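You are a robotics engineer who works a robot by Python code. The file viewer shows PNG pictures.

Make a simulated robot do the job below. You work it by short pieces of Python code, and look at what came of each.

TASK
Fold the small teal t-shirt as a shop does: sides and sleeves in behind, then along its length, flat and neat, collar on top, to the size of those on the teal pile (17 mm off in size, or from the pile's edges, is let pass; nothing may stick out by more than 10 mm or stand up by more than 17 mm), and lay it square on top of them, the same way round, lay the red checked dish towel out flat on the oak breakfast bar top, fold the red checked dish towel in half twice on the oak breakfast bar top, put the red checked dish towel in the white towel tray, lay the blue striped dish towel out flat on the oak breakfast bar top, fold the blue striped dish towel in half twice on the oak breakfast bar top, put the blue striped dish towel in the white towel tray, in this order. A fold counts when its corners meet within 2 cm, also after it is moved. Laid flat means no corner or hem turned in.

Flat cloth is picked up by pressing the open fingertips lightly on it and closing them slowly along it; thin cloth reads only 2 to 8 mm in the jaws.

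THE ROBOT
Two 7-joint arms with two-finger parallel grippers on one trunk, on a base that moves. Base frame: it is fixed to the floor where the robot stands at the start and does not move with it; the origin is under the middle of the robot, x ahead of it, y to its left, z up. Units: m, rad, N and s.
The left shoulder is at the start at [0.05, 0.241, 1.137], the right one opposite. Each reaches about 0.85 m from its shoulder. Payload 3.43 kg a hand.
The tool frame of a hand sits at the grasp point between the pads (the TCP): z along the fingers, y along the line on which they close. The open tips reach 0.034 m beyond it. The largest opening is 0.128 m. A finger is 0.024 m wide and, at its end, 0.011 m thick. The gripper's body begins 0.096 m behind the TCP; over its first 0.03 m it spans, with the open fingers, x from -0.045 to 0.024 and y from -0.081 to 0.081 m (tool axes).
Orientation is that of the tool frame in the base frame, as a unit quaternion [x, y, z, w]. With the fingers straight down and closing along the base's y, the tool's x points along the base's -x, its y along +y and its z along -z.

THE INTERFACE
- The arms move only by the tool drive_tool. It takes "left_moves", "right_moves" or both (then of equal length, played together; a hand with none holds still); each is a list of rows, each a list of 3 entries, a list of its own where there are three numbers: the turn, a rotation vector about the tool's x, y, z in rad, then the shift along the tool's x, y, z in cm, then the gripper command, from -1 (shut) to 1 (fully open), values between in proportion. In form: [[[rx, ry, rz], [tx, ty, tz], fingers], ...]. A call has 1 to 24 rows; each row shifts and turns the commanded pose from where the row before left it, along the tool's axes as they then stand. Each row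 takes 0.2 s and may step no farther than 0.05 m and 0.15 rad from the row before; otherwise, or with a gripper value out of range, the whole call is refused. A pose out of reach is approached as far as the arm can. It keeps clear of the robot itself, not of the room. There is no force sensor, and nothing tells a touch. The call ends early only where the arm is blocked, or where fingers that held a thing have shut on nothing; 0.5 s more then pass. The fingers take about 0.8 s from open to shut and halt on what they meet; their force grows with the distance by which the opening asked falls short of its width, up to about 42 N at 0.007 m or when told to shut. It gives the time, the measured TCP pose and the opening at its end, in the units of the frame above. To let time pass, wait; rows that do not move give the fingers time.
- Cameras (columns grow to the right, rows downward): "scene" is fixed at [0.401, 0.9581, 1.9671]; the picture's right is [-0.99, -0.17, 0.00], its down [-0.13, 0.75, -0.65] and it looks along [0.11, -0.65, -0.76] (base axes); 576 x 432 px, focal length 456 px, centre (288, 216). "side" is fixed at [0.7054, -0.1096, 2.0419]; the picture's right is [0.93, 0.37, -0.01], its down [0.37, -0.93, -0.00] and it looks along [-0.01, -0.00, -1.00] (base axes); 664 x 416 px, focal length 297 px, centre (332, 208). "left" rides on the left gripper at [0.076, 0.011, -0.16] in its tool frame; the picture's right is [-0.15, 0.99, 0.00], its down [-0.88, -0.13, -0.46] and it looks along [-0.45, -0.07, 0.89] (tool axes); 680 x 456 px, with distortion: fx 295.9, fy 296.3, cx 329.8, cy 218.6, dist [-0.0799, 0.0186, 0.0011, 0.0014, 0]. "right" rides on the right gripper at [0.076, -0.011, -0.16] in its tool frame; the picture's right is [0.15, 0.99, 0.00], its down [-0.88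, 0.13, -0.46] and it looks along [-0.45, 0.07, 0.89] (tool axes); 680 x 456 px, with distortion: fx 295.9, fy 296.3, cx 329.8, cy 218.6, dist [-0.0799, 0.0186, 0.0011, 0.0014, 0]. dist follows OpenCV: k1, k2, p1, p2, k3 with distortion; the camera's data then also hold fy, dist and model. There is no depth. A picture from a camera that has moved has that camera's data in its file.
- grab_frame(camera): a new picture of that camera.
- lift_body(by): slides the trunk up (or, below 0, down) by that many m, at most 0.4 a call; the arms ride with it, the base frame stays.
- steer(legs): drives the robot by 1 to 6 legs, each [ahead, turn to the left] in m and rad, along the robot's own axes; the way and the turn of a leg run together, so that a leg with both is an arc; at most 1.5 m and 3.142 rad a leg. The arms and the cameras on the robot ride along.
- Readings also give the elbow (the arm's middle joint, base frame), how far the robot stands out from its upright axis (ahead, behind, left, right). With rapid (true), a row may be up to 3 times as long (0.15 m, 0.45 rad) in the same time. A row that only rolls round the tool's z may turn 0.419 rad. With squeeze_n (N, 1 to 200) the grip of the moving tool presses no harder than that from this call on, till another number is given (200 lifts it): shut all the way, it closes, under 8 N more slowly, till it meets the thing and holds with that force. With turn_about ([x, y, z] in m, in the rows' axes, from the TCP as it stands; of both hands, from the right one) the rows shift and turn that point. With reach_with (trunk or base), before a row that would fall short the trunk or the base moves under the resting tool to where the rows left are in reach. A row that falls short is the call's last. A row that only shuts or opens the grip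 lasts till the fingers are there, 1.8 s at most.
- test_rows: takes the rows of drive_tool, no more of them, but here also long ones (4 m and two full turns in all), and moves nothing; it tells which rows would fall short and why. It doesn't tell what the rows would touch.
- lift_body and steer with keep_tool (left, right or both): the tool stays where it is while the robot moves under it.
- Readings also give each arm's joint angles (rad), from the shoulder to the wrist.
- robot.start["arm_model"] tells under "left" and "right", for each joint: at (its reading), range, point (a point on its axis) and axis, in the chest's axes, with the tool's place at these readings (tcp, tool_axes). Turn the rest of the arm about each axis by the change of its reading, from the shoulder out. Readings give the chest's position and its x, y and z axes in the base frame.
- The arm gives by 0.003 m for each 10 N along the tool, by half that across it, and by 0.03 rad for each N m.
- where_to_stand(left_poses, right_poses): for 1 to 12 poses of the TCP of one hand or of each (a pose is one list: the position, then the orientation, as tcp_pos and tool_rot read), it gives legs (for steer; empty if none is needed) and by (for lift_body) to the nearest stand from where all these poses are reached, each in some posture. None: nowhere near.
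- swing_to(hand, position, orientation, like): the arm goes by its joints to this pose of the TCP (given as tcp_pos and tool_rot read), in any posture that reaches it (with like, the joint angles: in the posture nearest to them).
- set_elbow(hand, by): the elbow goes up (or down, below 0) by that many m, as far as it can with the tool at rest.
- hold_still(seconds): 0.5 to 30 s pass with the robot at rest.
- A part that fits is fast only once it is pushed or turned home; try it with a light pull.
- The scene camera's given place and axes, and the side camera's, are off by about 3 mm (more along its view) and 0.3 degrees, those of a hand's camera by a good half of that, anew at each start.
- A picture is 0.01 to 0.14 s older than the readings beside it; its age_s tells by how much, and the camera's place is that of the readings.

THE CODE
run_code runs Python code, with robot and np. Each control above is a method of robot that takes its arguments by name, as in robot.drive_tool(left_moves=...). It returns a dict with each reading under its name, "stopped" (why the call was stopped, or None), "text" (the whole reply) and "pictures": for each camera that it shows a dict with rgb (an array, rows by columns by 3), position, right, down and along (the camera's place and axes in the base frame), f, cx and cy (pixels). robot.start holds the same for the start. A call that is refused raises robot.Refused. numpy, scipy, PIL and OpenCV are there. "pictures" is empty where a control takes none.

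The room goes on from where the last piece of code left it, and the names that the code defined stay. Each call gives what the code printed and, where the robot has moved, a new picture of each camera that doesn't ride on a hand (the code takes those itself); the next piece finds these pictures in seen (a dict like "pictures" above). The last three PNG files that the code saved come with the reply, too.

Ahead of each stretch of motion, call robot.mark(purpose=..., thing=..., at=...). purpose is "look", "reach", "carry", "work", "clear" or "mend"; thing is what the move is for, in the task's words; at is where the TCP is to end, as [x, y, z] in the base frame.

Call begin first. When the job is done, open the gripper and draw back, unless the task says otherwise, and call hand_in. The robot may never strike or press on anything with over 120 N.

Request:
begin()

```text
The code runs in /workdir/runs/start0.
t: 0.0
left_tcp_pos: [0.4293, 0.0993, 1.0539]
left_tool_rot: [-0.001, 1.0, -0.001, 0.0]
left_gripper_width: 0.1281
left_joint angles: [1.969, 0.499, -1.592, 1.7, -1.199, 1.689, -1.92]
left_elbow: [0.31, 0.372, 1.246]
right_tcp_pos: [0.3789, -0.2921, 1.0897]
right_tool_rot: [0.0, 1.0, 0.0, 0.0]
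right_gripper_width: 0.1281
right_joint angles: [-0.262, 2.361, 0.513, 1.922, -0.812, 1.435, -2.529]
right_elbow: [0.126, -0.452, 1.353]
trunk travel left (down, up): [-0.309, 0.092]
robot x, y, heading: [-0.0012, 0.0031, 0.007]
stands out: [0.47, 0.28, 0.43, 0.53]
chest position: [0.0, 0.0, 1.1375]
chest axes: [[1.0, 0.0, 0.0], [0.0, 1.0, 0.0], [0.0, 0.0, 1.0]]
at 0 s; pictures: scene, side
```

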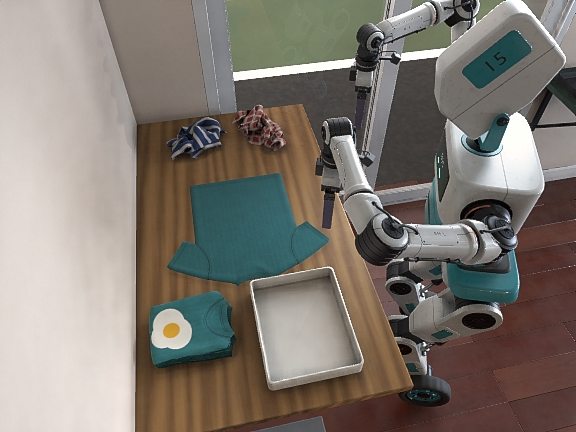

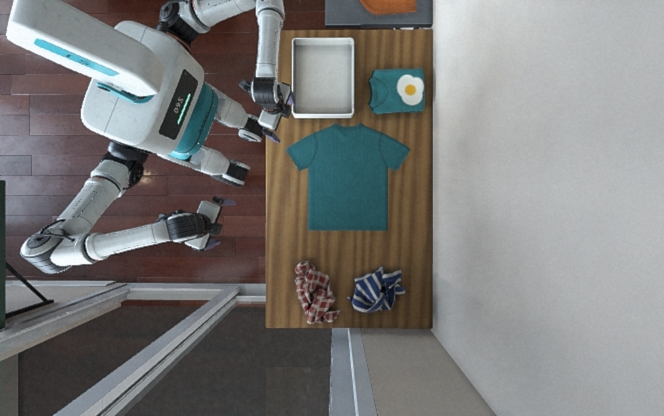

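```python
import numpy as np, cv2, json, os
from PIL import Image
print(os.getcwd())
for k,v in robot.start.items():
    if k not in ('pictures',):
        print(k, ':', v)
for c,p in robot.start['pictures'].items():
    print(c,{k:(v if k!='rgb' else v.shape) for k,v in p.items()})
def save(name,rgb,s=2,crop=None):
    a=rgb if crop is None else rgb[crop[1]:crop[3],crop[0]:crop[2]]
    Image.fromarray(np.ascontiguousarray(a)).resize((int(a.shape[1]*s),int(a.shape[0]*s)),Image.LANCZOS).save(name)
P=robot.start['pictures']
save('a.png',P['scene']['rgb'],3,(100,80,440,432))
save('b.png',P['side']['rgb'],3.5,(230,10,460,350))
print([m for m in dir(robot) if not m.startswith('_')])
```

```text
/workdir/runs/start0
stopped : None
text : t: 0.0
left_tcp_pos: [0.4293, 0.0993, 1.0539]
left_tool_rot: [-0.001, 1.0, -0.001, 0.0]
left_gripper_width: 0.1281
left_joint angles: [1.969, 0.499, -1.592, 1.7, -1.199, 1.689, -1.92]
left_elbow: [0.31, 0.372, 1.246]
right_tcp_pos: [0.3789, -0.2921, 1.0897]
right_tool_rot: [0.0, 1.0, 0.0, 0.0]
right_gripper_width: 0.1281
right_joint angles: [-0.262, 2.361, 0.513, 1.922, -0.812, 1.435, -2.529]
right_elbow: [0.126, -0.452, 1.353]
trunk travel left (down, up): [-0.309, 0.092]
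robot x, y, heading: [-0.0012, 0.0031, 0.007]
stands out: [0.47, 0.28, 0.43, 0.53]
chest position: [0.0, 0.0, 1.1375]
chest axes: [[1.0, 0.0, 0.0], [0.0, 1.0, 0.0], [0.0, 0.0, 1.0]]
t : 0.0
left_tcp_pos : [0.4293, 0.0993, 1.0539]
left_tool_rot : [-0.001, 1.0, -0.001, 0.0]
left_gripper_width : 0.1281
left_joint angles : [1.969, 0.499, -1.592, 1.7, -1.199, 1.689, -1.92]
left_elbow : [0.31, 0.372, 1.246]
right_tcp_pos : [0.3789, -0.2921, 1.0897]
right_tool_rot : [0.0, 1.0, 0.0, 0.0]
right_gripper_width : 0.1281
right_joint angles : [-0.262, 2.361, 0.513, 1.922, -0.812, 1.435, -2.529]
right_elbow : [0.126, -0.452, 1.353]
trunk travel left (down, up) : [-0.309, 0.092]
robot x, y, heading : [-0.0012, 0.0031, 0.007]
stands out : [0.47, 0.28, 0.43, 0.53]
chest position : [0.0, 0.0, 1.1375]
chest axes : [[1.0, 0.0, 0.0], [0.0, 1.0, 0.0], [0.0, 0.0, 1.0]]
arm_model : {'left': {'at': [1.96943, 0.49969, -1.59209, 1.70082, -1.19991, 1.69, -1.92039], 'range': [[-1.15192, 2.96706], [-0.40143, 2.56563], [-2.56563, 2.56563], [0.03491, 2.51327], [-2.86234, 2.86234], [-2.00713, 2.00713], [-3.00197, 3.00197]], 'point': [[0.05, 0.1767, 0.0], [0.05, 0.2411, 0.0], [0.1252, 0.2857, 0.0317], [0.3097, 0.3721, 0.109], [0.3597, 0.2899, 0.1277], [0.4293, 0.0997, 0.1524], [0.4293, 0.0996, 0.0974]], 'axis': [[0.0, -1.0, 0.0], [-0.3882, 0.0, 0.9216], [-0.8089, -0.4792, -0.3407], [0.3787, 0.0187, -0.9253], [-0.3412, 0.9322, -0.1207], [0.9391, 0.3436, -0.0005], [-0.0002, 0.0019, 1.0]], 'slides': [False, False, False, False, False, False, False], 'tcp': [0.4293, 0.0993, -0.0836], 'tool_axes': [[-1.0, -0.0012, -0.0002], [-0.0012, 1.0, -0.0019], [0.0002, -0.0019, -1.0]]}, 'right': {'at': [-0.26162, 2.36161, 0.51278, 1.92196, -0.81193, 1.43484, -2.52933], 'range': [[-1.15192, 2.96706], [-0.40143, 2.56563], [-2.56563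, 2.56563], [0.03491, 2.51327], [-2.86234, 2.86234], [-2.00713, 2.00713], [-3.00197, 3.00197]], 'point': [[0.05, -0.1768, 0.0], [0.05, -0.2412, 0.0], [0.0671, -0.3066, 0.0639], [0.1256, -0.4522, 0.215], [0.2133, -0.4084, 0.2157], [0.3788, -0.2922, 0.1882], [0.3788, -0.2922, 0.1332]], 'axis': [[0.0, -1.0, 0.0], [-0.966, 0.0, 0.2587], [0.1839, -0.7033, 0.6867], [-0.3154, 0.6194, 0.7189], [0.8109, 0.5694, -0.1348], [-0.5747, 0.8184, -0.0002], [0.0007, 0.0002, -1.0]], 'slides': [False, False, False, False, False, False, False], 'tcp': [0.3789, -0.2921, -0.0478], 'tool_axes': [[-1.0, 0.0002, -0.0007], [0.0002, 1.0, 0.0002], [0.0007, 0.0002, -1.0]]}}
scene {'position': array([0.401 , 0.9581, 1.9671]), 'right': array([-0.9856, -0.1688,  0.    ]), 'down': array([-0.1276,  0.7451, -0.6546]), 'along': array([ 0.1105, -0.6452, -0.756 ]), 'f': 456.5, 'cx': 288.0, 'cy': 216.0, 'age_s': 0.119, 'rgb': (432, 576, 3)}
right {'position': array([ 0.303 , -0.3036,  1.2489]), 'right': array([-1.479e-01,  9.890e-01, -9.000e-04]), 'down': array([0.8803, 0.1321, 0.4558]), 'along': array([ 0.4509,  0.0667, -0.8901]), 'f': 295.9, 'cx': 329.8, 'cy': 218.6, 'fy': 296.3, 'dist': array([-0.0799,  0.0186,  0.0011,  0.0014,  0.    ]), 'model': 'radial', 'age_s': 0.122, 'rgb': (456, 680, 3)}
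left {'position': array([0.3533, 0.1107, 1.2141]), 'right': array([ 0.1436,  0.9896, -0.003 ]), 'down': array([ 0.8811, -0.1264,  0.4557]), 'along': array([ 0.4507, -0.0681, -0.8901]), 'f': 295.9, 'cx': 329.8, 'cy': 218.6, 'fy': 296.3, 'dist': array([-0.0799,  0.0186,  0.0011,  0.0014,  0.    ]), 'model': 'radial', 'age_s': 0.124, 'rgb': (456, 680, 3)}
side {'position': array([ 0.7054, -0.1096,  2.0419]), 'right': array([ 0.9275,  0.3736, -0.0122]), 'down': array([ 0.3736, -0.9276, -0.0016]), 'along': array([-0.012 , -0.003 , -0.9999]), 'f': 297.3, 'cx': 332.0, 'cy': 208.0, 'age_s': 0.129, 'rgb': (416, 664, 3)}
['Refused', 'start']
at 0 s; pictures: a.png, b.png
```

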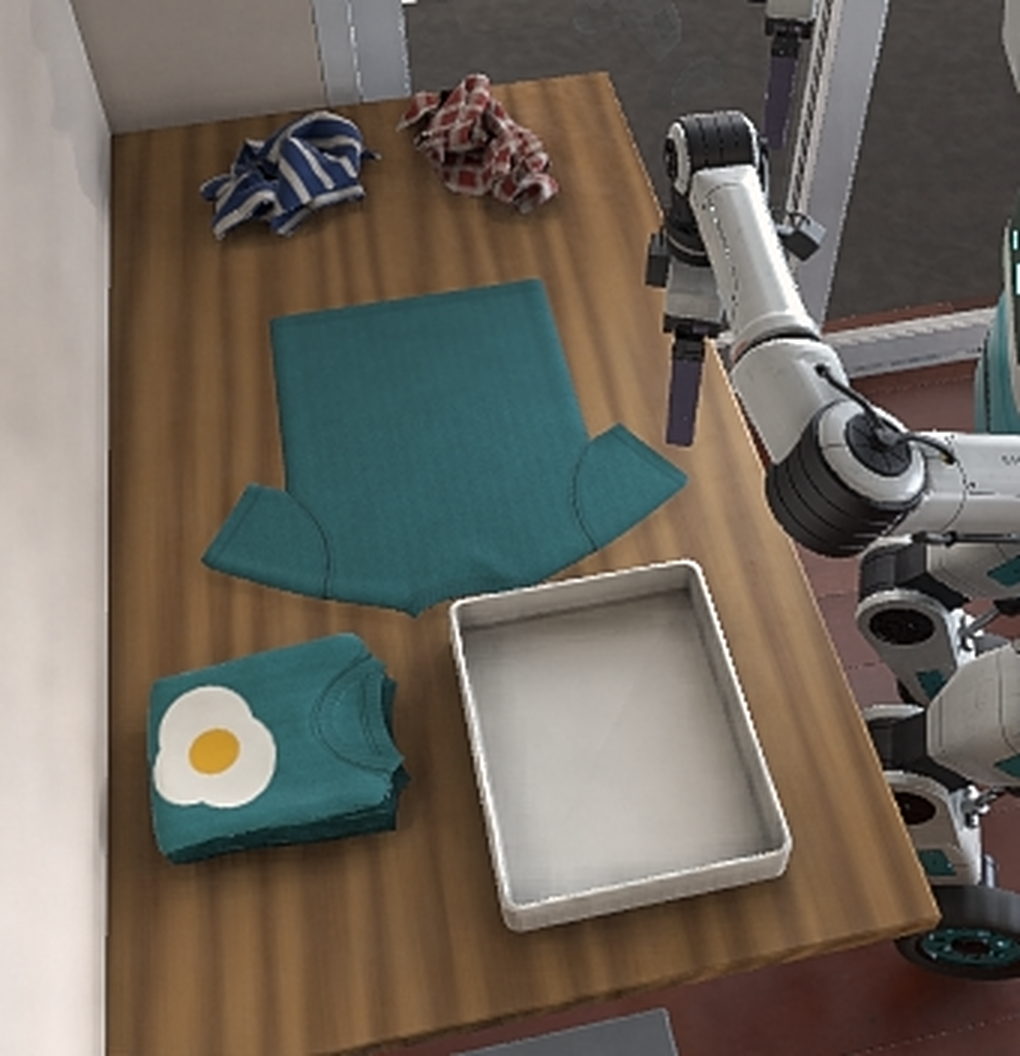

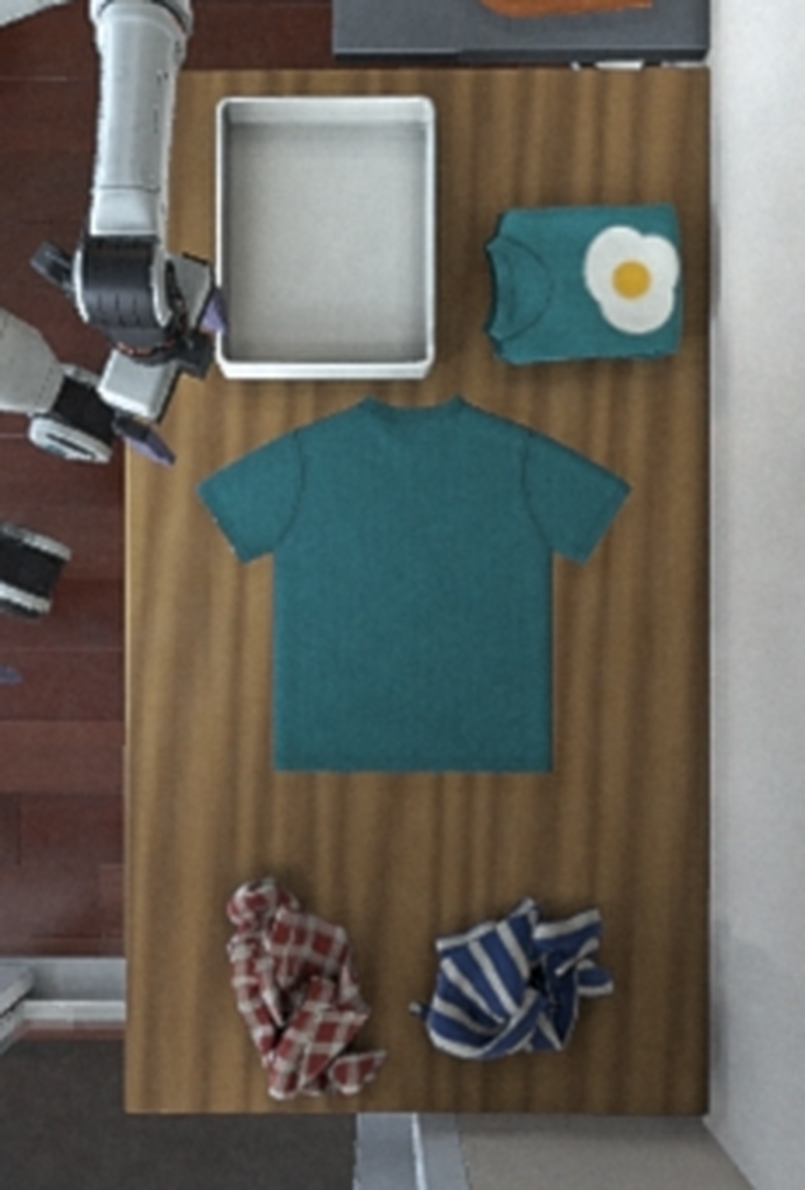

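```python
save('a.png',P['left']['rgb'],1.6)
save('b.png',P['right']['rgb'],1.6)
def ray(p,u,v):
    if 'dist' in p:
        K=np.array([[p['f'],0,p['cx']],[0,p['fy'],p['cy']],[0,0,1]])
        x,y=cv2.undistortPoints(np.array([[[u,v]]],float),K,np.array(p['dist']))[0,0]
    else:
        x,y=(u-p['cx'])/p['f'],(v-p['cy'])/p['f']
    d=np.array(p['along'])+x*np.array(p['right'])+y*np.array(p['down'])
    return np.array(p['position']),d/np.linalg.norm(d)
def onz(p,u,v,z):
    o,d=ray(p,u,v); return o+d*(z-o[2])/d[2]
def tri(*obs):
    A=np.zeros((3,3));b=np.zeros(3);rs=[]
    for p,u,v in obs:
        o,d=ray(p,u,v);M=np.eye(3)-np.outer(d,d);A+=M;b+=M@o;rs.append((o,M))
    x=np.linalg.solve(A,b)
    return x,[round(float(np.linalg.norm(M@(x-o))),4) for o,M in rs]
def proj(p,X):
    X=np.asarray(X,float);d=X-np.array(p['position'])
    z=d@np.array(p['along']);x=d@np.array(p['right'])/z;y=d@np.array(p['down'])/z
    if 'dist' in p:
        k1,k2,p1,p2,k3=p['dist'];r2=x*x+y*y;c=1+k1*r2+k2*r2*r2+k3*r2**3
        x,y=x*c+2*p1*x*y+p2*(r2+2*x*x),y*c+p1*(r2+2*y*y)+2*p2*x*y
        return np.stack([p['cx']+p['f']*x,p['cy']+p['fy']*y],-1)
    return np.stack([p['cx']+p['f']*x,p['cy']+p['f']*y],-1)
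sc=lambda x,y:(P['scene'],100+x/3-.5,80+y/3-.5)
sd=lambda x,y:(P['side'],230+x/3.5-.5,10+y/3.5-.5)
np.set_printoptions(precision=4,suppress=True,linewidth=150)
for n,a,b in [('hem near',(541,279),(274,771)),('hem far',(271,320),(552,772)),('slv near',(688,480),(197,487)),('slv far',(202,560),(632,488)),
 ('tab near R',(609,72),(125,1112)),('tab far R',(112,134),(708,1114)),('yolk',(214,751),(631,279)),('tray nr R',(697,563),(218,376)),('tray far R',(452,603),(433,376)),('tray far L',(507,908),(433,98)),('tray nr L',(790,849),(218,98))]:
    print(n,*tri(sc(*a),sd(*b)))
```

```text
hem near [ 0.6333 -0.2342  0.8083] [0.0022, 0.0022]
hem far [ 0.9382 -0.1123  0.8063] [0.0011, 0.0011]
slv near [0.4221 0.0444 0.8081] [0.0021, 0.0021]
slv far [0.8998 0.2338 0.8109] [0.0013, 0.0013]
tab near R [ 0.618  -0.6812  0.7986] [0.0005, 0.0005]
tab far R [ 1.2612 -0.4191  0.8038] [0.0014, 0.0014]
yolk [0.8049 0.4483 0.8418] [0.0021, 0.0021]
tray nr R [0.402  0.1694 0.8358] [0.0011, 0.0011]
tray far R [0.6326 0.2599 0.8406] [0.0004, 0.0004]
tray far L [0.5176 0.5486 0.8584] [0.0018, 0.0018]
tray nr L [0.2918 0.4589 0.8582] [0.0038, 0.0038]
at 0 s; pictures: a.png, b.png
```

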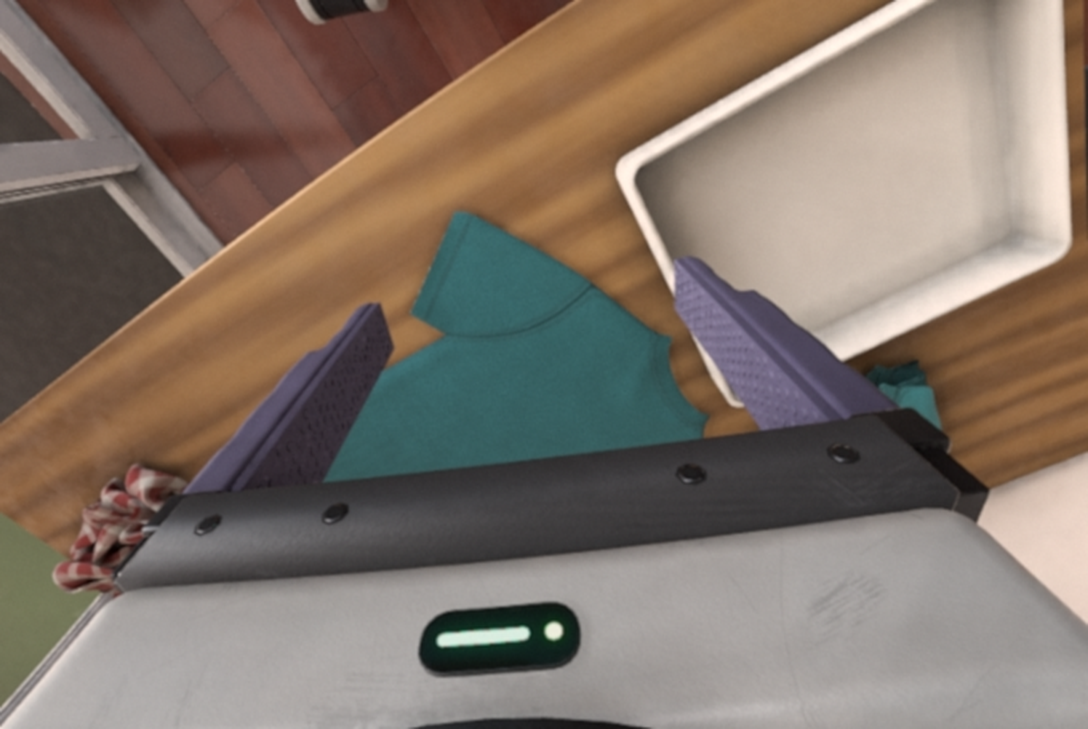

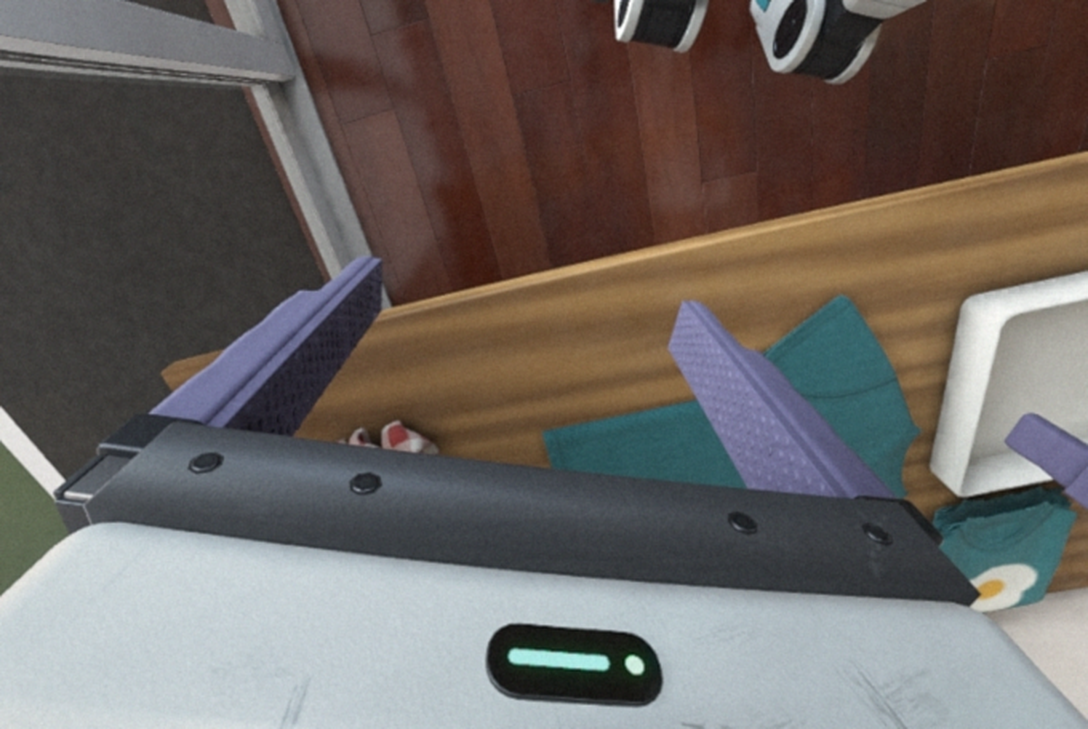

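```python
lf=lambda x,y:(P['left'],x/1.6-.5,y/1.6-.5)
rt=lambda x,y:(P['right'],x/1.6-.5,y/1.6-.5)
print(tri(sc(688,480),sd(197,487),lf(458,211),rt(843,294)))
print(tri(lf(458,211),rt(843,294)))
print(tri(sc(541,279),sd(274,771),rt(543,432)))
print(tri(sc(620,424),sd(243,564),lf(413,314)))
print(tri(sc(609,72),sd(125,1112),rt(162,374)))
print(tri(sc(415,616),sd(460,396),lf(709,416)))
TH=np.arctan2(0.3736,0.9275)
U=np.array([np.cos(TH),np.sin(TH),0]);V=np.array([-np.sin(TH),np.cos(TH),0]);Z=np.array([0,0,1.])
RT=np.stack([U,V,Z],1)
def W(u,v,z): return RT@np.array([u,v,z],float)
def T(x): return RT.T@np.asarray(x,float)
from PIL import ImageDraw
def ortho(p,z,u0,u1,v0,v1,res=0.001,grid=0.05,name=None,pts=None):
    # picture: right = +u (into table), up = +v
    us=np.arange(u0,u1,res);vs=np.arange(v1,v0,-res)
    uu,vv=np.meshgrid(us,vs)
    X=uu[...,None]*U+vv[...,None]*V+z*Z
    uv=proj(p,X).astype(np.float32)
    im=cv2.remap(np.ascontiguousarray(p['rgb']),uv[...,0],uv[...,1],cv2.INTER_CUBIC)
    if name is None: return im
    I=Image.fromarray(im);d=ImageDraw.Draw(I,'RGBA')
    if grid:
        for u in np.arange(np.ceil(u0/grid)*grid,u1,grid):
            x=(u-u0)/res;d.line([(x,0),(x,I.size[1])],fill=(255,255,0,70));d.text((x+2,2),'%.2f'%u,fill=(255,255,0,255))
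        for v in np.arange(np.ceil(v0/grid)*grid,v1,grid):
            y=(v1-v)/res;d.line([(0,y),(I.size[0],y)],fill=(255,255,0,70));d.text((2,y+2),'%.2f'%v,fill=(255,255,0,255))
    for q in (pts or []):
        x=(q[0]-u0)/res;y=(v1-q[1])/res;d.ellipse([x-4,y-4,x+4,y+4],outline=(255,0,255,255),width=2)
    I.save(name);return im
ortho(P['side'],0.805,0.25,1.1,-0.95,0.5,0.0012,name='a.png');
ortho(P['scene'],0.805,0.25,1.1,-0.95,0.5,0.0012,name='b.png');
print(TH)
```

```text
(array([0.42  , 0.0413, 0.8027]), [0.0043, 0.0034, 0.0026, 0.0037])
(array([0.4181, 0.0391, 0.8037]), [0.0021, 0.0021])
(array([ 0.6329, -0.2367,  0.8037]), [0.0034, 0.0025, 0.0019])
(array([ 0.506 , -0.0209,  0.8081]), [0.0014, 0.0009, 0.0008])
(array([ 0.6185, -0.6788,  0.8025]), [0.002, 0.001, 0.0018])
(array([0.6699, 0.2594, 0.8024]), [0.0033, 0.0022, 0.0031])
0.3829206201979323
at 0 s; pictures: a.png, b.png
```

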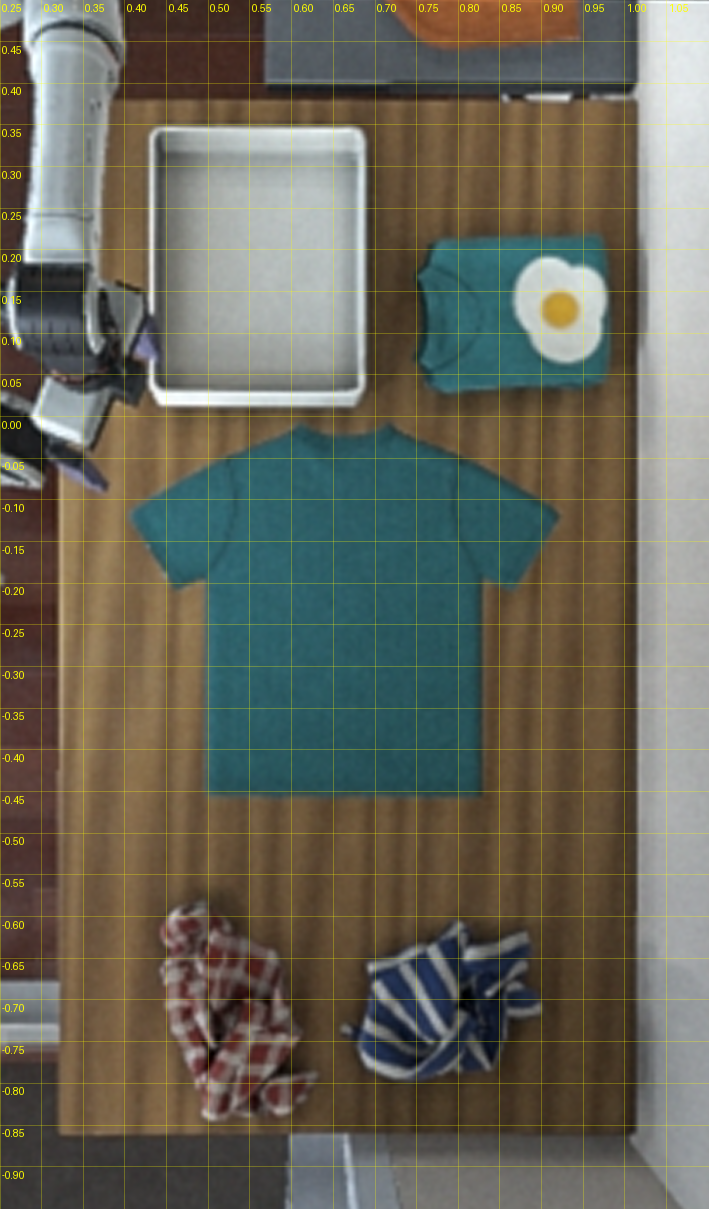

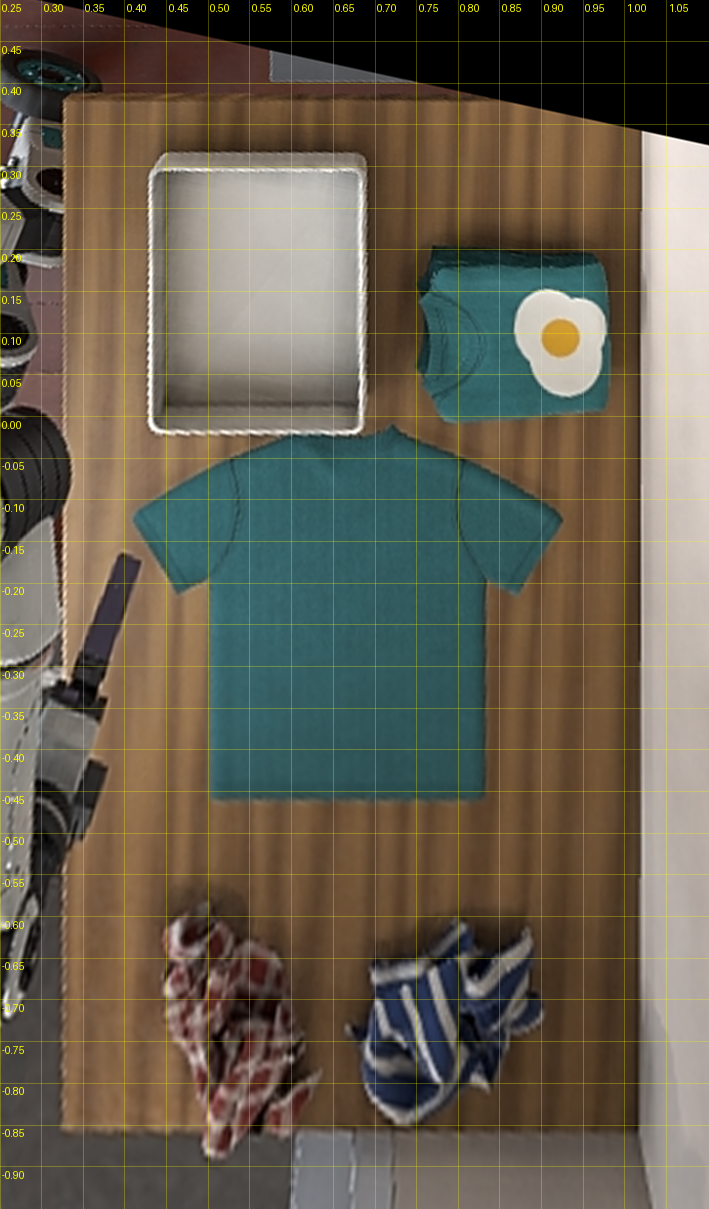

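```python
save('a.png',P['scene']['rgb'],4,(340,120,576,432))
save('b.png',P['side']['rgb'],4,(40,0,310,290))
save('c.png',P['scene']['rgb'],9,(140,280,250,380))
```

```text
at 0 s; pictures: a.png, b.png, c.png
```

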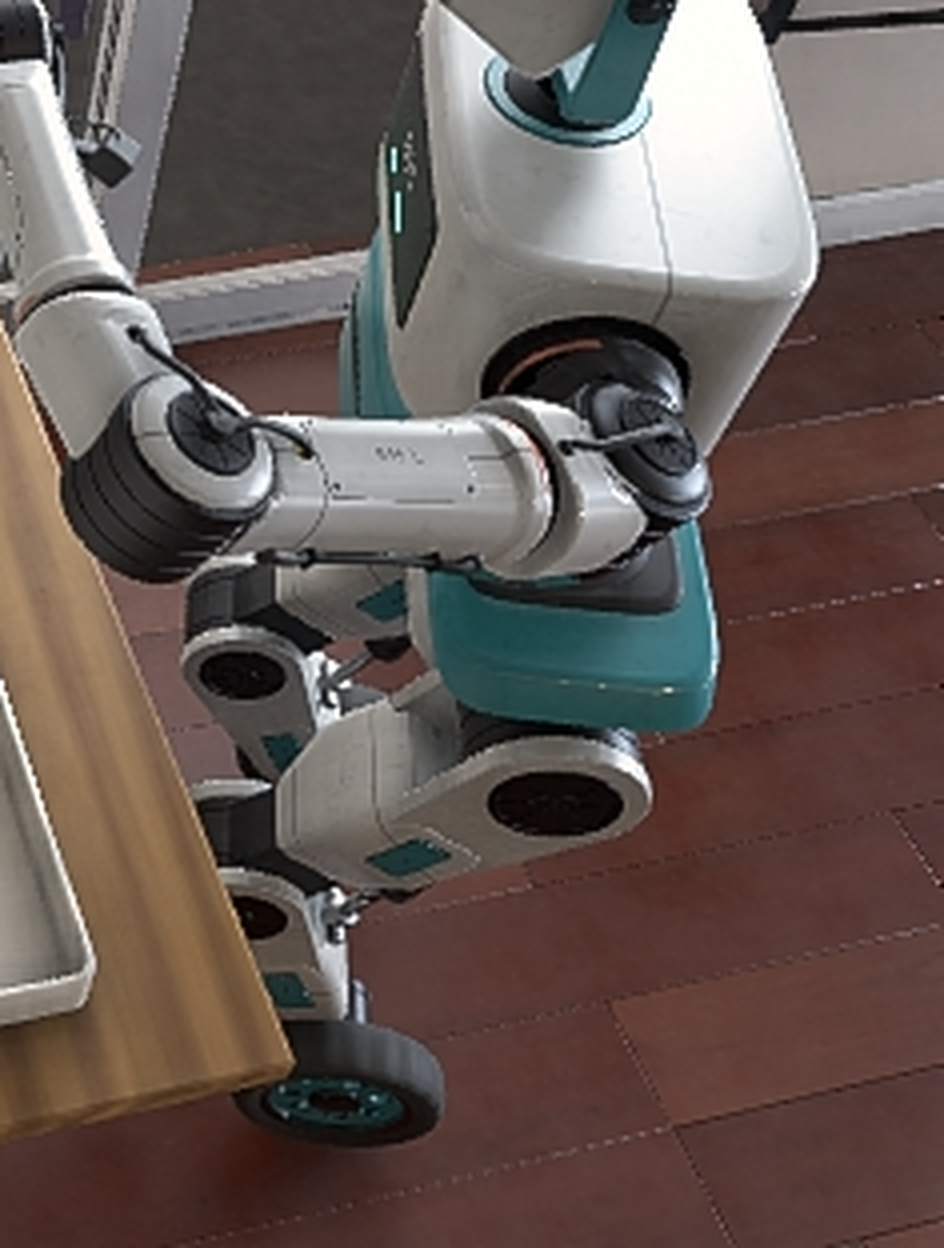

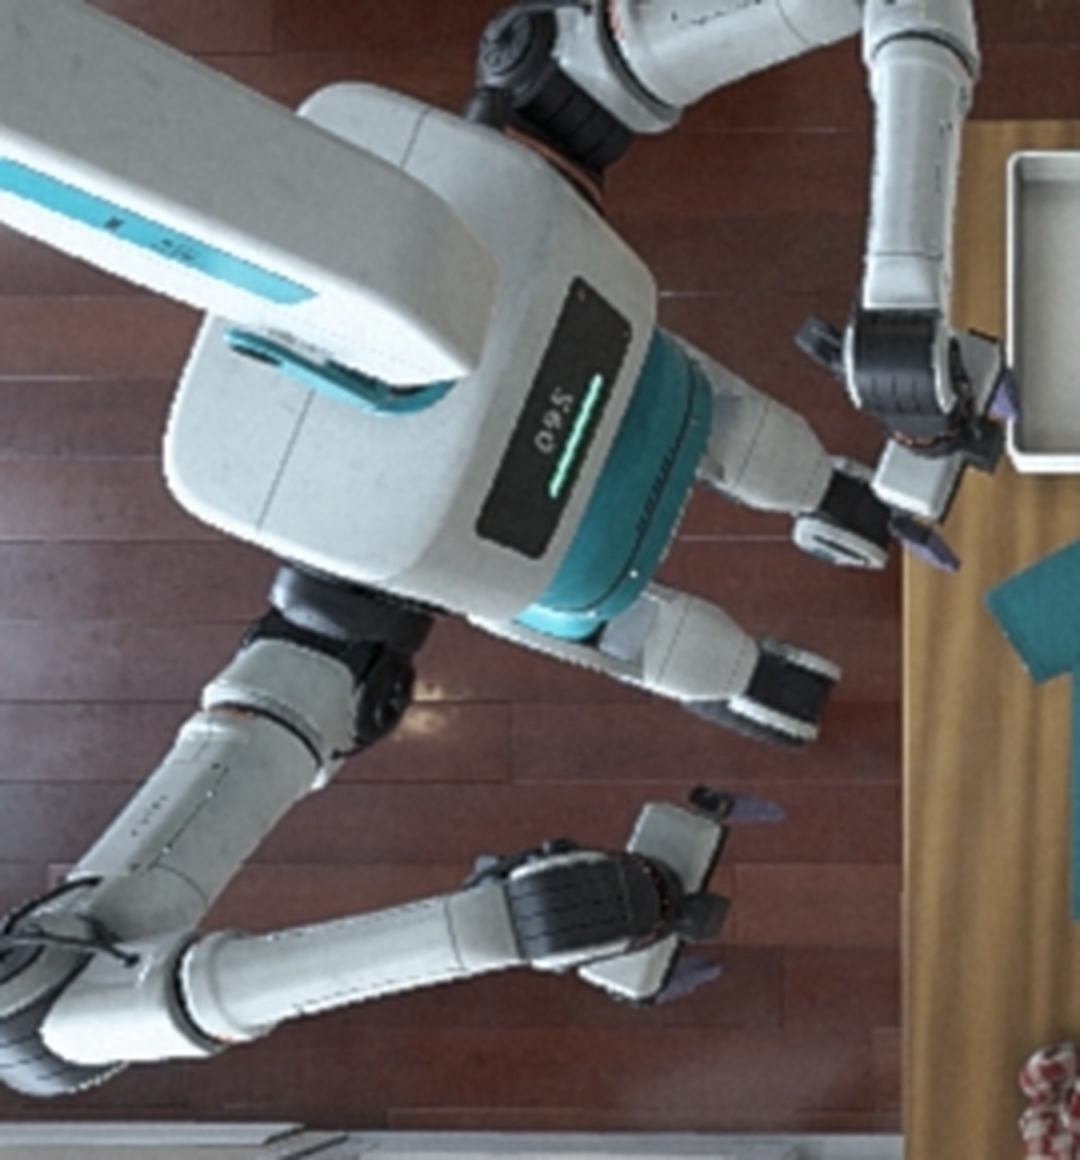

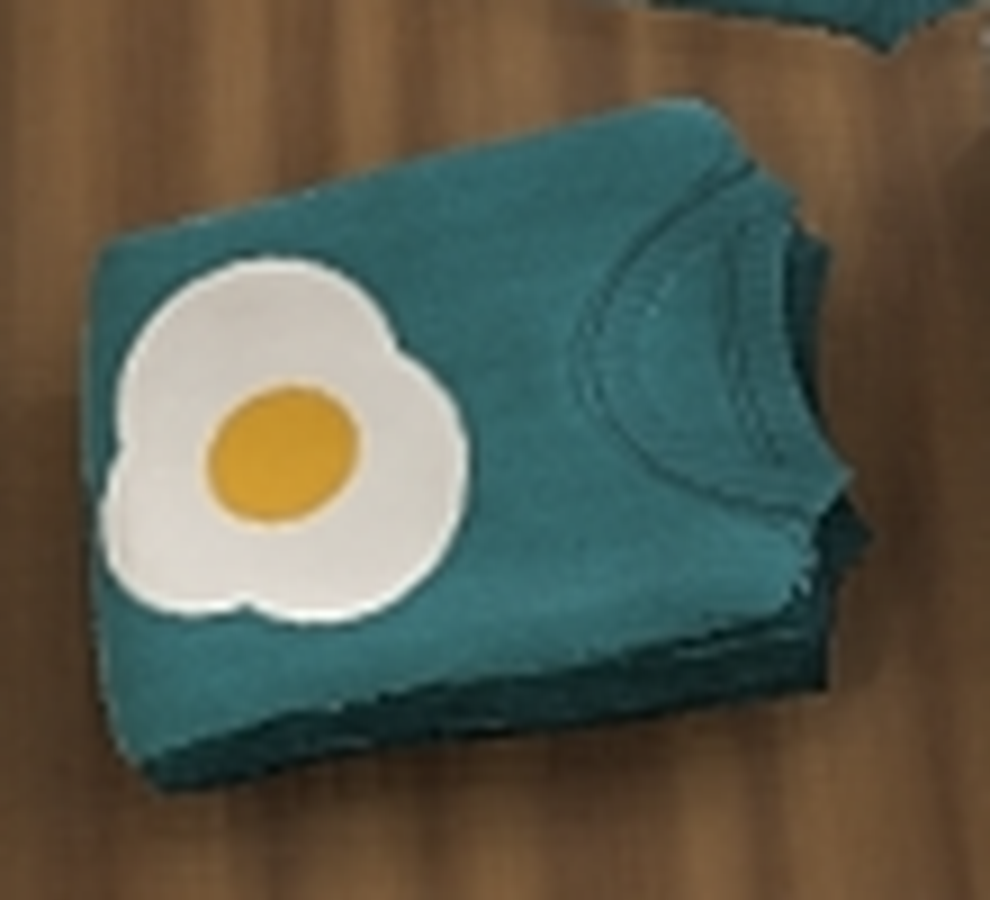

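```python
s4=lambda x,y:(P['scene'],340+x/4-.5,120+y/4-.5)
d4=lambda x,y:(P['side'],40+x/4-.5,y/4-.5)
print('green bar left end',tri(s4(397,232),d4(598,378)))
print('green bar right end',tri(s4(394,148),d4(553,495)))
print('panel lower L',tri(s4(400,328),d4(632,328)))
for z in (0.7,0.8,0.85,0.9,0.95,1.0):
    print(z,'side teal front',onz(*d4(688,505),z),' scene teal front',onz(*s4(340,370),z))
print('right knee',tri(s4(188,600),d4(835,680)))
print('hip L',[onz(*s4(555,805),z) for z in (0.5,0.6,0.7)])
s9=lambda x,y:(P['scene'],140+x/9-.5,280+y/9-.5)
save('b.png',P['side']['rgb'],12,(360,60,435,122))
ortho(P['side'],0.838,0.7,1.03,-0.03,0.26,0.0004,0.02,name='a.png');
ortho(P['scene'],0.838,0.7,1.03,-0.03,0.26,0.0004,0.02,name='c.png');
```

```text
green bar left end (array([0.1569, 0.0487, 1.1335]), [0.0012, 0.0012])
green bar right end (array([ 0.1521, -0.0468,  1.1232]), [0.0013, 0.0013])
panel lower L (array([0.1481, 0.1017, 1.1   ]), [0.0022, 0.0022])
0.7 side teal front [0.0425 0.0283 0.7   ]  scene teal front [ 0.0918 -0.2278  0.7   ]
0.8 side teal front [0.0919 0.018  0.8   ]  scene teal front [ 0.1162 -0.1342  0.8   ]
0.85 side teal front [0.1166 0.0129 0.85  ]  scene teal front [ 0.1284 -0.0874  0.85  ]
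0.9 side teal front [0.1413 0.0077 0.9   ]  scene teal front [ 0.1406 -0.0406  0.9   ]
0.95 side teal front [0.166  0.0026 0.95  ]  scene teal front [0.1528 0.0062 0.95  ]
1.0 side teal front [ 0.1907 -0.0025  1.    ]  scene teal front [0.165 0.053 1.   ]
right knee (array([ 0.199 , -0.0924,  0.4916]), [0.0057, 0.0057])
hip L [array([-0.1325,  0.0765,  0.5   ]), array([-0.0961,  0.1366,  0.6   ]), array([-0.0598,  0.1966,  0.7   ])]
at 0 s; pictures: b.png, a.png, c.png
```

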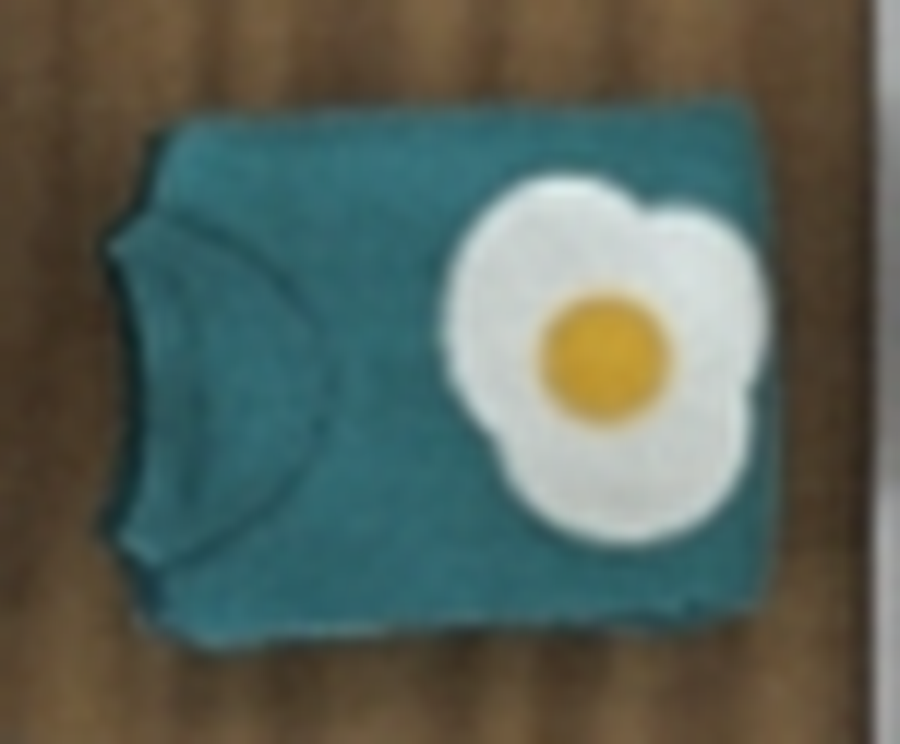

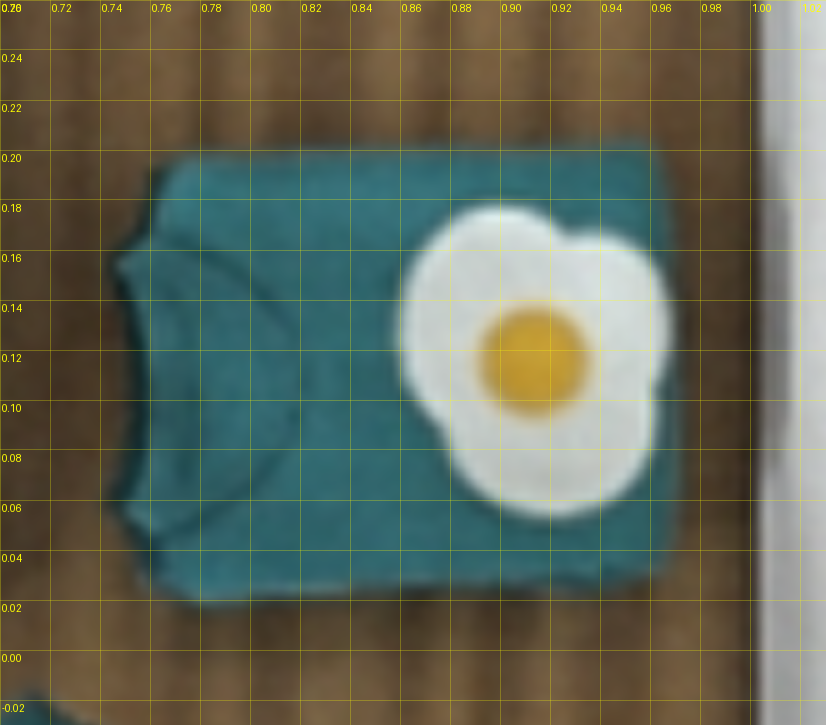

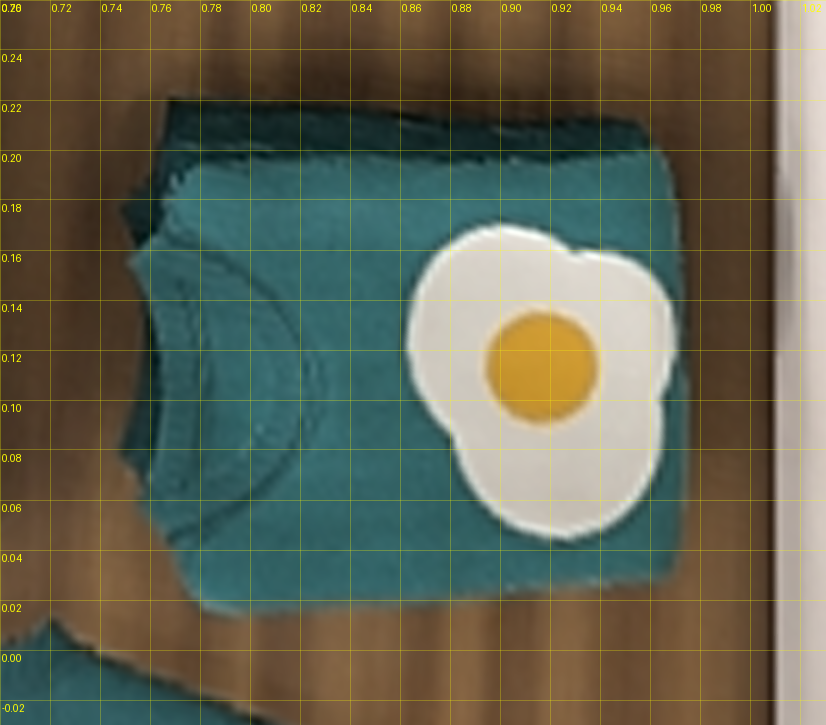

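```python
from scipy.spatial.transform import Rotation as Rot, Slerp
from scipy.optimize import least_squares
AM=robot.start['arm_model']
TIP=0.034
def fk(h,q,full=False):
    m=AM[h];R=np.eye(3);t=np.zeros(3);pts=[]
    for i in range(7):
        a=np.array(m['axis'][i]);a/=np.linalg.norm(a);p=np.array(m['point'][i])
        pts.append(R@p+t)
        Ri=Rot.from_rotvec(a*(q[i]-m['at'][i])).as_matrix()
        t=t+R@(p-Ri@p);R=R@Ri
    out=(R@np.array(m['tcp'])+t,R@np.array(m['tool_axes']).T)
    return out+(pts,) if full else out
def Rz(a): return Rot.from_rotvec([0,0,a]).as_matrix()
R0=np.diag([-1.,1,-1])
def ori(psi,lean=0,toward=0):
    """table frame. psi (deg): the way tool -x points (camera is on the opposite side). lean (deg): fingers point toward azimuth 'toward' (deg)."""
    a=np.radians(toward);ax=np.array([np.sin(a),-np.cos(a),0])
    return Rot.from_rotvec(ax*np.radians(lean)).as_matrix()@Rz(np.radians(psi))@R0
def ik(h,tip,R,stand,q0,zc=1.1375):
    # tip,R in table frame; stand=(u,v,heading)
    B=Rz(stand[2]);p=B.T@(np.array(tip)-TIP*R[:,2]-np.array([stand[0],stand[1],zc]));Rc=B.T@R
    rg=np.array(AM[h]['range']);q0=np.clip(q0,rg[:,0]+.021,rg[:,1]-.021)
    def f(q):
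        a,b=fk(h,q);return np.r_[(a-p)*10,Rot.from_matrix(Rc.T@b).as_rotvec()*2,(q-q0)*0.01]
    s=least_squares(f,q0,bounds=(rg[:,0]+.02,rg[:,1]-.02))
    a,b,pts=fk(h,s.x,True)
    return s.x,np.linalg.norm(a-p),B@pts[3]+np.array([stand[0],stand[1],zc])
def wdist(h,tip,R,stand,zc=1.1375):
    B=Rz(stand[2]);sh=B@np.array([0.05,0.2411*(1 if h=='left' else -1),0])+np.array([stand[0],stand[1],zc])
    return np.linalg.norm(np.array(tip)-0.27*R[:,2]-sh)
print(ori(0,30,0)[:,2], fk('left',AM['left']['at']))
for st in [(0.17,-0.15,0),(0.17,-0.2,0),(0.2,-0.15,0),(0.2,-0.15,-0.15)]:
    print(st)
    for h,tip,R in [('left',(0.425,-0.13,0.8),ori(180)),('left',(0.725,-0.13,0.81),ori(180,10,180)),('right',(0.51,-0.44,0.8),ori(180)),('right',(0.64,-0.44,0.81),ori(180,30,180)),
       ('left',(0.905,-0.13,0.8),ori(180,25,0)),('right',(0.82,-0.44,0.8),ori(180,15,0)),('left',(0.96,0.18,1.06),ori(-90,60,0)),('right',(0.96,0.04,1.06),ori(90,60,0))]:
        print('  ',h,tip,round(wdist(h,tip,R,st),3))
# robot's lower front, from the scene picture's silhouette
for x,y in [(342,340),(340,410),(408,590),(415,640),(440,680)]:
    o,d=ray(*s4(x,y))
    print((x,y),[ (o+d*(yy-o[1])/d[1]).round(3) for yy in (-0.08,0,0.08)])
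```

```text
[ 0.5    0.    -0.866] (array([ 0.4293,  0.0993, -0.0836]), array([[-1.    , -0.0012,  0.0002],
       [-0.0012,  1.    , -0.0019],
       [-0.0002, -0.0019, -1.    ]]))
(0.17, -0.15, 0)
   left (0.425, -0.13, 0.8) 0.309
   left (0.725, -0.13, 0.81) 0.598
   right (0.51, -0.44, 0.8) 0.302
   right (0.64, -0.44, 0.81) 0.565
   left (0.905, -0.13, 0.8) 0.619
   right (0.82, -0.44, 0.8) 0.538
   left (0.96, 0.18, 1.06) 0.517
   right (0.96, 0.04, 1.06) 0.667
(0.17, -0.2, 0)
   left (0.425, -0.13, 0.8) 0.275
   left (0.725, -0.13, 0.81) 0.581
   right (0.51, -0.44, 0.8) 0.298
   right (0.64, -0.44, 0.81) 0.563
   left (0.905, -0.13, 0.8) 0.603
   right (0.82, -0.44, 0.8) 0.536
   left (0.96, 0.18, 1.06) 0.528
   right (0.96, 0.04, 1.06) 0.701
(0.2, -0.15, 0)
   left (0.425, -0.13, 0.8) 0.29
   left (0.725, -0.13, 0.81) 0.57
   right (0.51, -0.44, 0.8) 0.273
   right (0.64, -0.44, 0.81) 0.536
   left (0.905, -0.13, 0.8) 0.592
   right (0.82, -0.44, 0.8) 0.508
   left (0.96, 0.18, 1.06) 0.488
   right (0.96, 0.04, 1.06) 0.645
(0.2, -0.15, -0.15)
   left (0.425, -0.13, 0.8) 0.262
   left (0.725, -0.13, 0.81) 0.534
   right (0.51, -0.44, 0.8) 0.307
   right (0.64, -0.44, 0.81) 0.571
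   left (0.905, -0.13, 0.8) 0.555
   right (0.82, -0.44, 0.8) 0.544
   left (0.96, 0.18, 1.06) 0.455
   right (0.96, 0.04, 1.06) 0.675
(342, 340) [array([ 0.137, -0.08 ,  0.893]), array([0.157, 0.   , 0.976]), array([0.177, 0.08 , 1.058])]
(340, 410) [array([ 0.12, -0.08,  0.81]), array([0.141, 0.   , 0.899]), array([0.163, 0.08 , 0.988])]
(408, 590) [array([ 0.006, -0.08 ,  0.576]), array([0.037, 0.   , 0.683]), array([0.067, 0.08 , 0.79 ])]
(415, 640) [array([-0.019, -0.08 ,  0.499]), array([ 0.013, -0.   ,  0.612]), array([0.046, 0.08 , 0.725])]
(440, 680) [array([-0.058, -0.08 ,  0.438]), array([-0.023, -0.   ,  0.556]), array([0.013, 0.08 , 0.674])]
at 0 s; pictures: none, as the robot has not moved
```

```python
S={}
def upd(r):
    for k,v in r.items():
        if k not in('pictures','text'): S[k]=v
    return r
upd(robot.start)
def stand():
    x,y,h=S['robot x, y, heading'];p=T([x,y,0]);return np.array([p[0],p[1],h-TH])
def meas(h):
    R=RT.T@Rot.from_quat(S[h+'_tool_rot']).as_matrix();p=T(S[h+'_tcp_pos'])
    return p+TIP*R[:,2],R
def arcs(st,legs):
    u,v,h=st
    for l,a in legs:
        if abs(a)<1e-6: u+=l*np.cos(h);v+=l*np.sin(h)
        else: u+=l/a*(np.sin(h+a)-np.sin(h));v+=-l/a*(np.cos(h+a)-np.cos(h));h+=a
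    return np.array([u,v,h])
st=stand();goal=np.array([0.16,-0.18,0.0])
s=least_squares(lambda x:arcs(st,[(x[0],x[1]),(x[2],x[3])])-goal if False else np.r_[arcs(st,[(x[0],x[1]),(x[2],x[3])])-goal,0.1*(x[0]-0.6*x[2])],[0.1,-0.8,0.15,1.2])
legs=[[float(s.x[0]),float(s.x[1])],[float(s.x[2]),float(s.x[3])]];print(st,legs,arcs(st,legs))
for f in np.linspace(0,1,6):
    q=arcs(st,[legs[0],(legs[1][0]*f,legs[1][1]*f)]);B=Rz(q[2])[:2,:2]
    print(q,'belly corner u',(q[:2]+B@[0.12,0.1])[0].round(3),'R hand',(q[:2]+B@[0.379,-0.292]).round(2),'R elbow',(q[:2]+B@[0.126,-0.452]).round(2))
robot.mark(purpose='reach',thing='small teal t-shirt',at=W(0.59,-0.08,1.054).tolist())
r=upd(robot.steer(legs=legs));print(r['text']);print(stand())
```

```text
[ 0.      0.0033 -0.3759] [[0.0999358513562912, -1.1860269009417987], [0.16655975226048653, 1.5619475211397311]] [ 0.16 -0.18  0.  ]
[ 0.0534 -0.0743 -1.5619] belly corner u 0.154 R hand [-0.24 -0.46] R elbow [-0.4 -0.2]
[ 0.0588 -0.107  -1.2496] belly corner u 0.192 R hand [-0.1  -0.56] R elbow [-0.33 -0.37]
[ 0.0741 -0.1365 -0.9372] belly corner u 0.226 R hand [ 0.06 -0.61] R elbow [-0.22 -0.51]
[ 0.0976 -0.1599 -0.6248] belly corner u 0.253 R hand [ 0.23 -0.62] R elbow [-0.06 -0.6 ]
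[ 0.1272 -0.1748 -0.3124] belly corner u 0.272 R hand [ 0.4  -0.57] R elbow [ 0.11 -0.64]
[ 0.16 -0.18  0.  ] belly corner u 0.28 R hand [ 0.54 -0.47] R elbow [ 0.29 -0.63]
t: 7.2
left_tcp_pos: [0.5751, 0.1404, 1.0538]
left_tool_rot: [-0.19, 0.982, -0.001, 0.0]
left_gripper_width: 0.1281
left_joint angles: [1.967, 0.501, -1.59, 1.702, -1.201, 1.691, -1.92]
left_elbow: [0.363, 0.35, 1.246]
right_tcp_pos: [0.6739, -0.242, 1.0895]
right_tool_rot: [-0.189, 0.982, 0.0, 0.0]
right_gripper_width: 0.1281
right_joint angles: [-0.262, 2.361, 0.513, 1.923, -0.813, 1.435, -2.529]
right_elbow: [0.499, -0.484, 1.352]
trunk travel left (down, up): [-0.309, 0.092]
robot x, y, heading: [0.2148, -0.1126, 0.378]
stands out: [0.47, 0.28, 0.43, 0.53]
chest position: [0.2136, -0.1114, 1.1375]
chest axes: [[0.9285, 0.3713, 0.0003], [-0.3713, 0.9285, 0.0001], [-0.0003, -0.0003, 1.0]]
[ 0.1572 -0.1847 -0.0049]
at 7 s; pictures: scene, side
```

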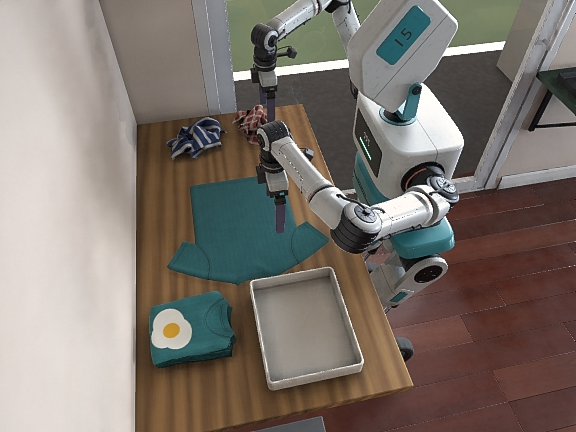

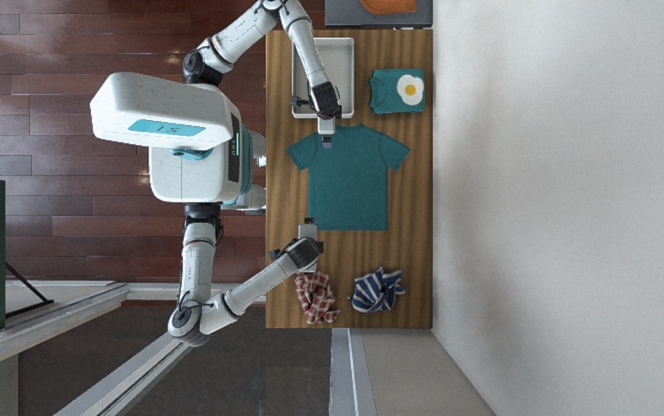

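```python
def grab(c):
    r=robot.grab_frame(camera=c);return r['pictures'][c]
L1=grab('left');R1=grab('right')
save('a.png',L1['rgb'],1.6);save('b.png',R1['rgb'],1.6)
print(meas('left')[0],meas('right')[0])
```

```text
[ 0.5859 -0.0847  1.0198] [ 0.5347 -0.4763  1.0555]
at 7 s; pictures: a.png, b.png
```

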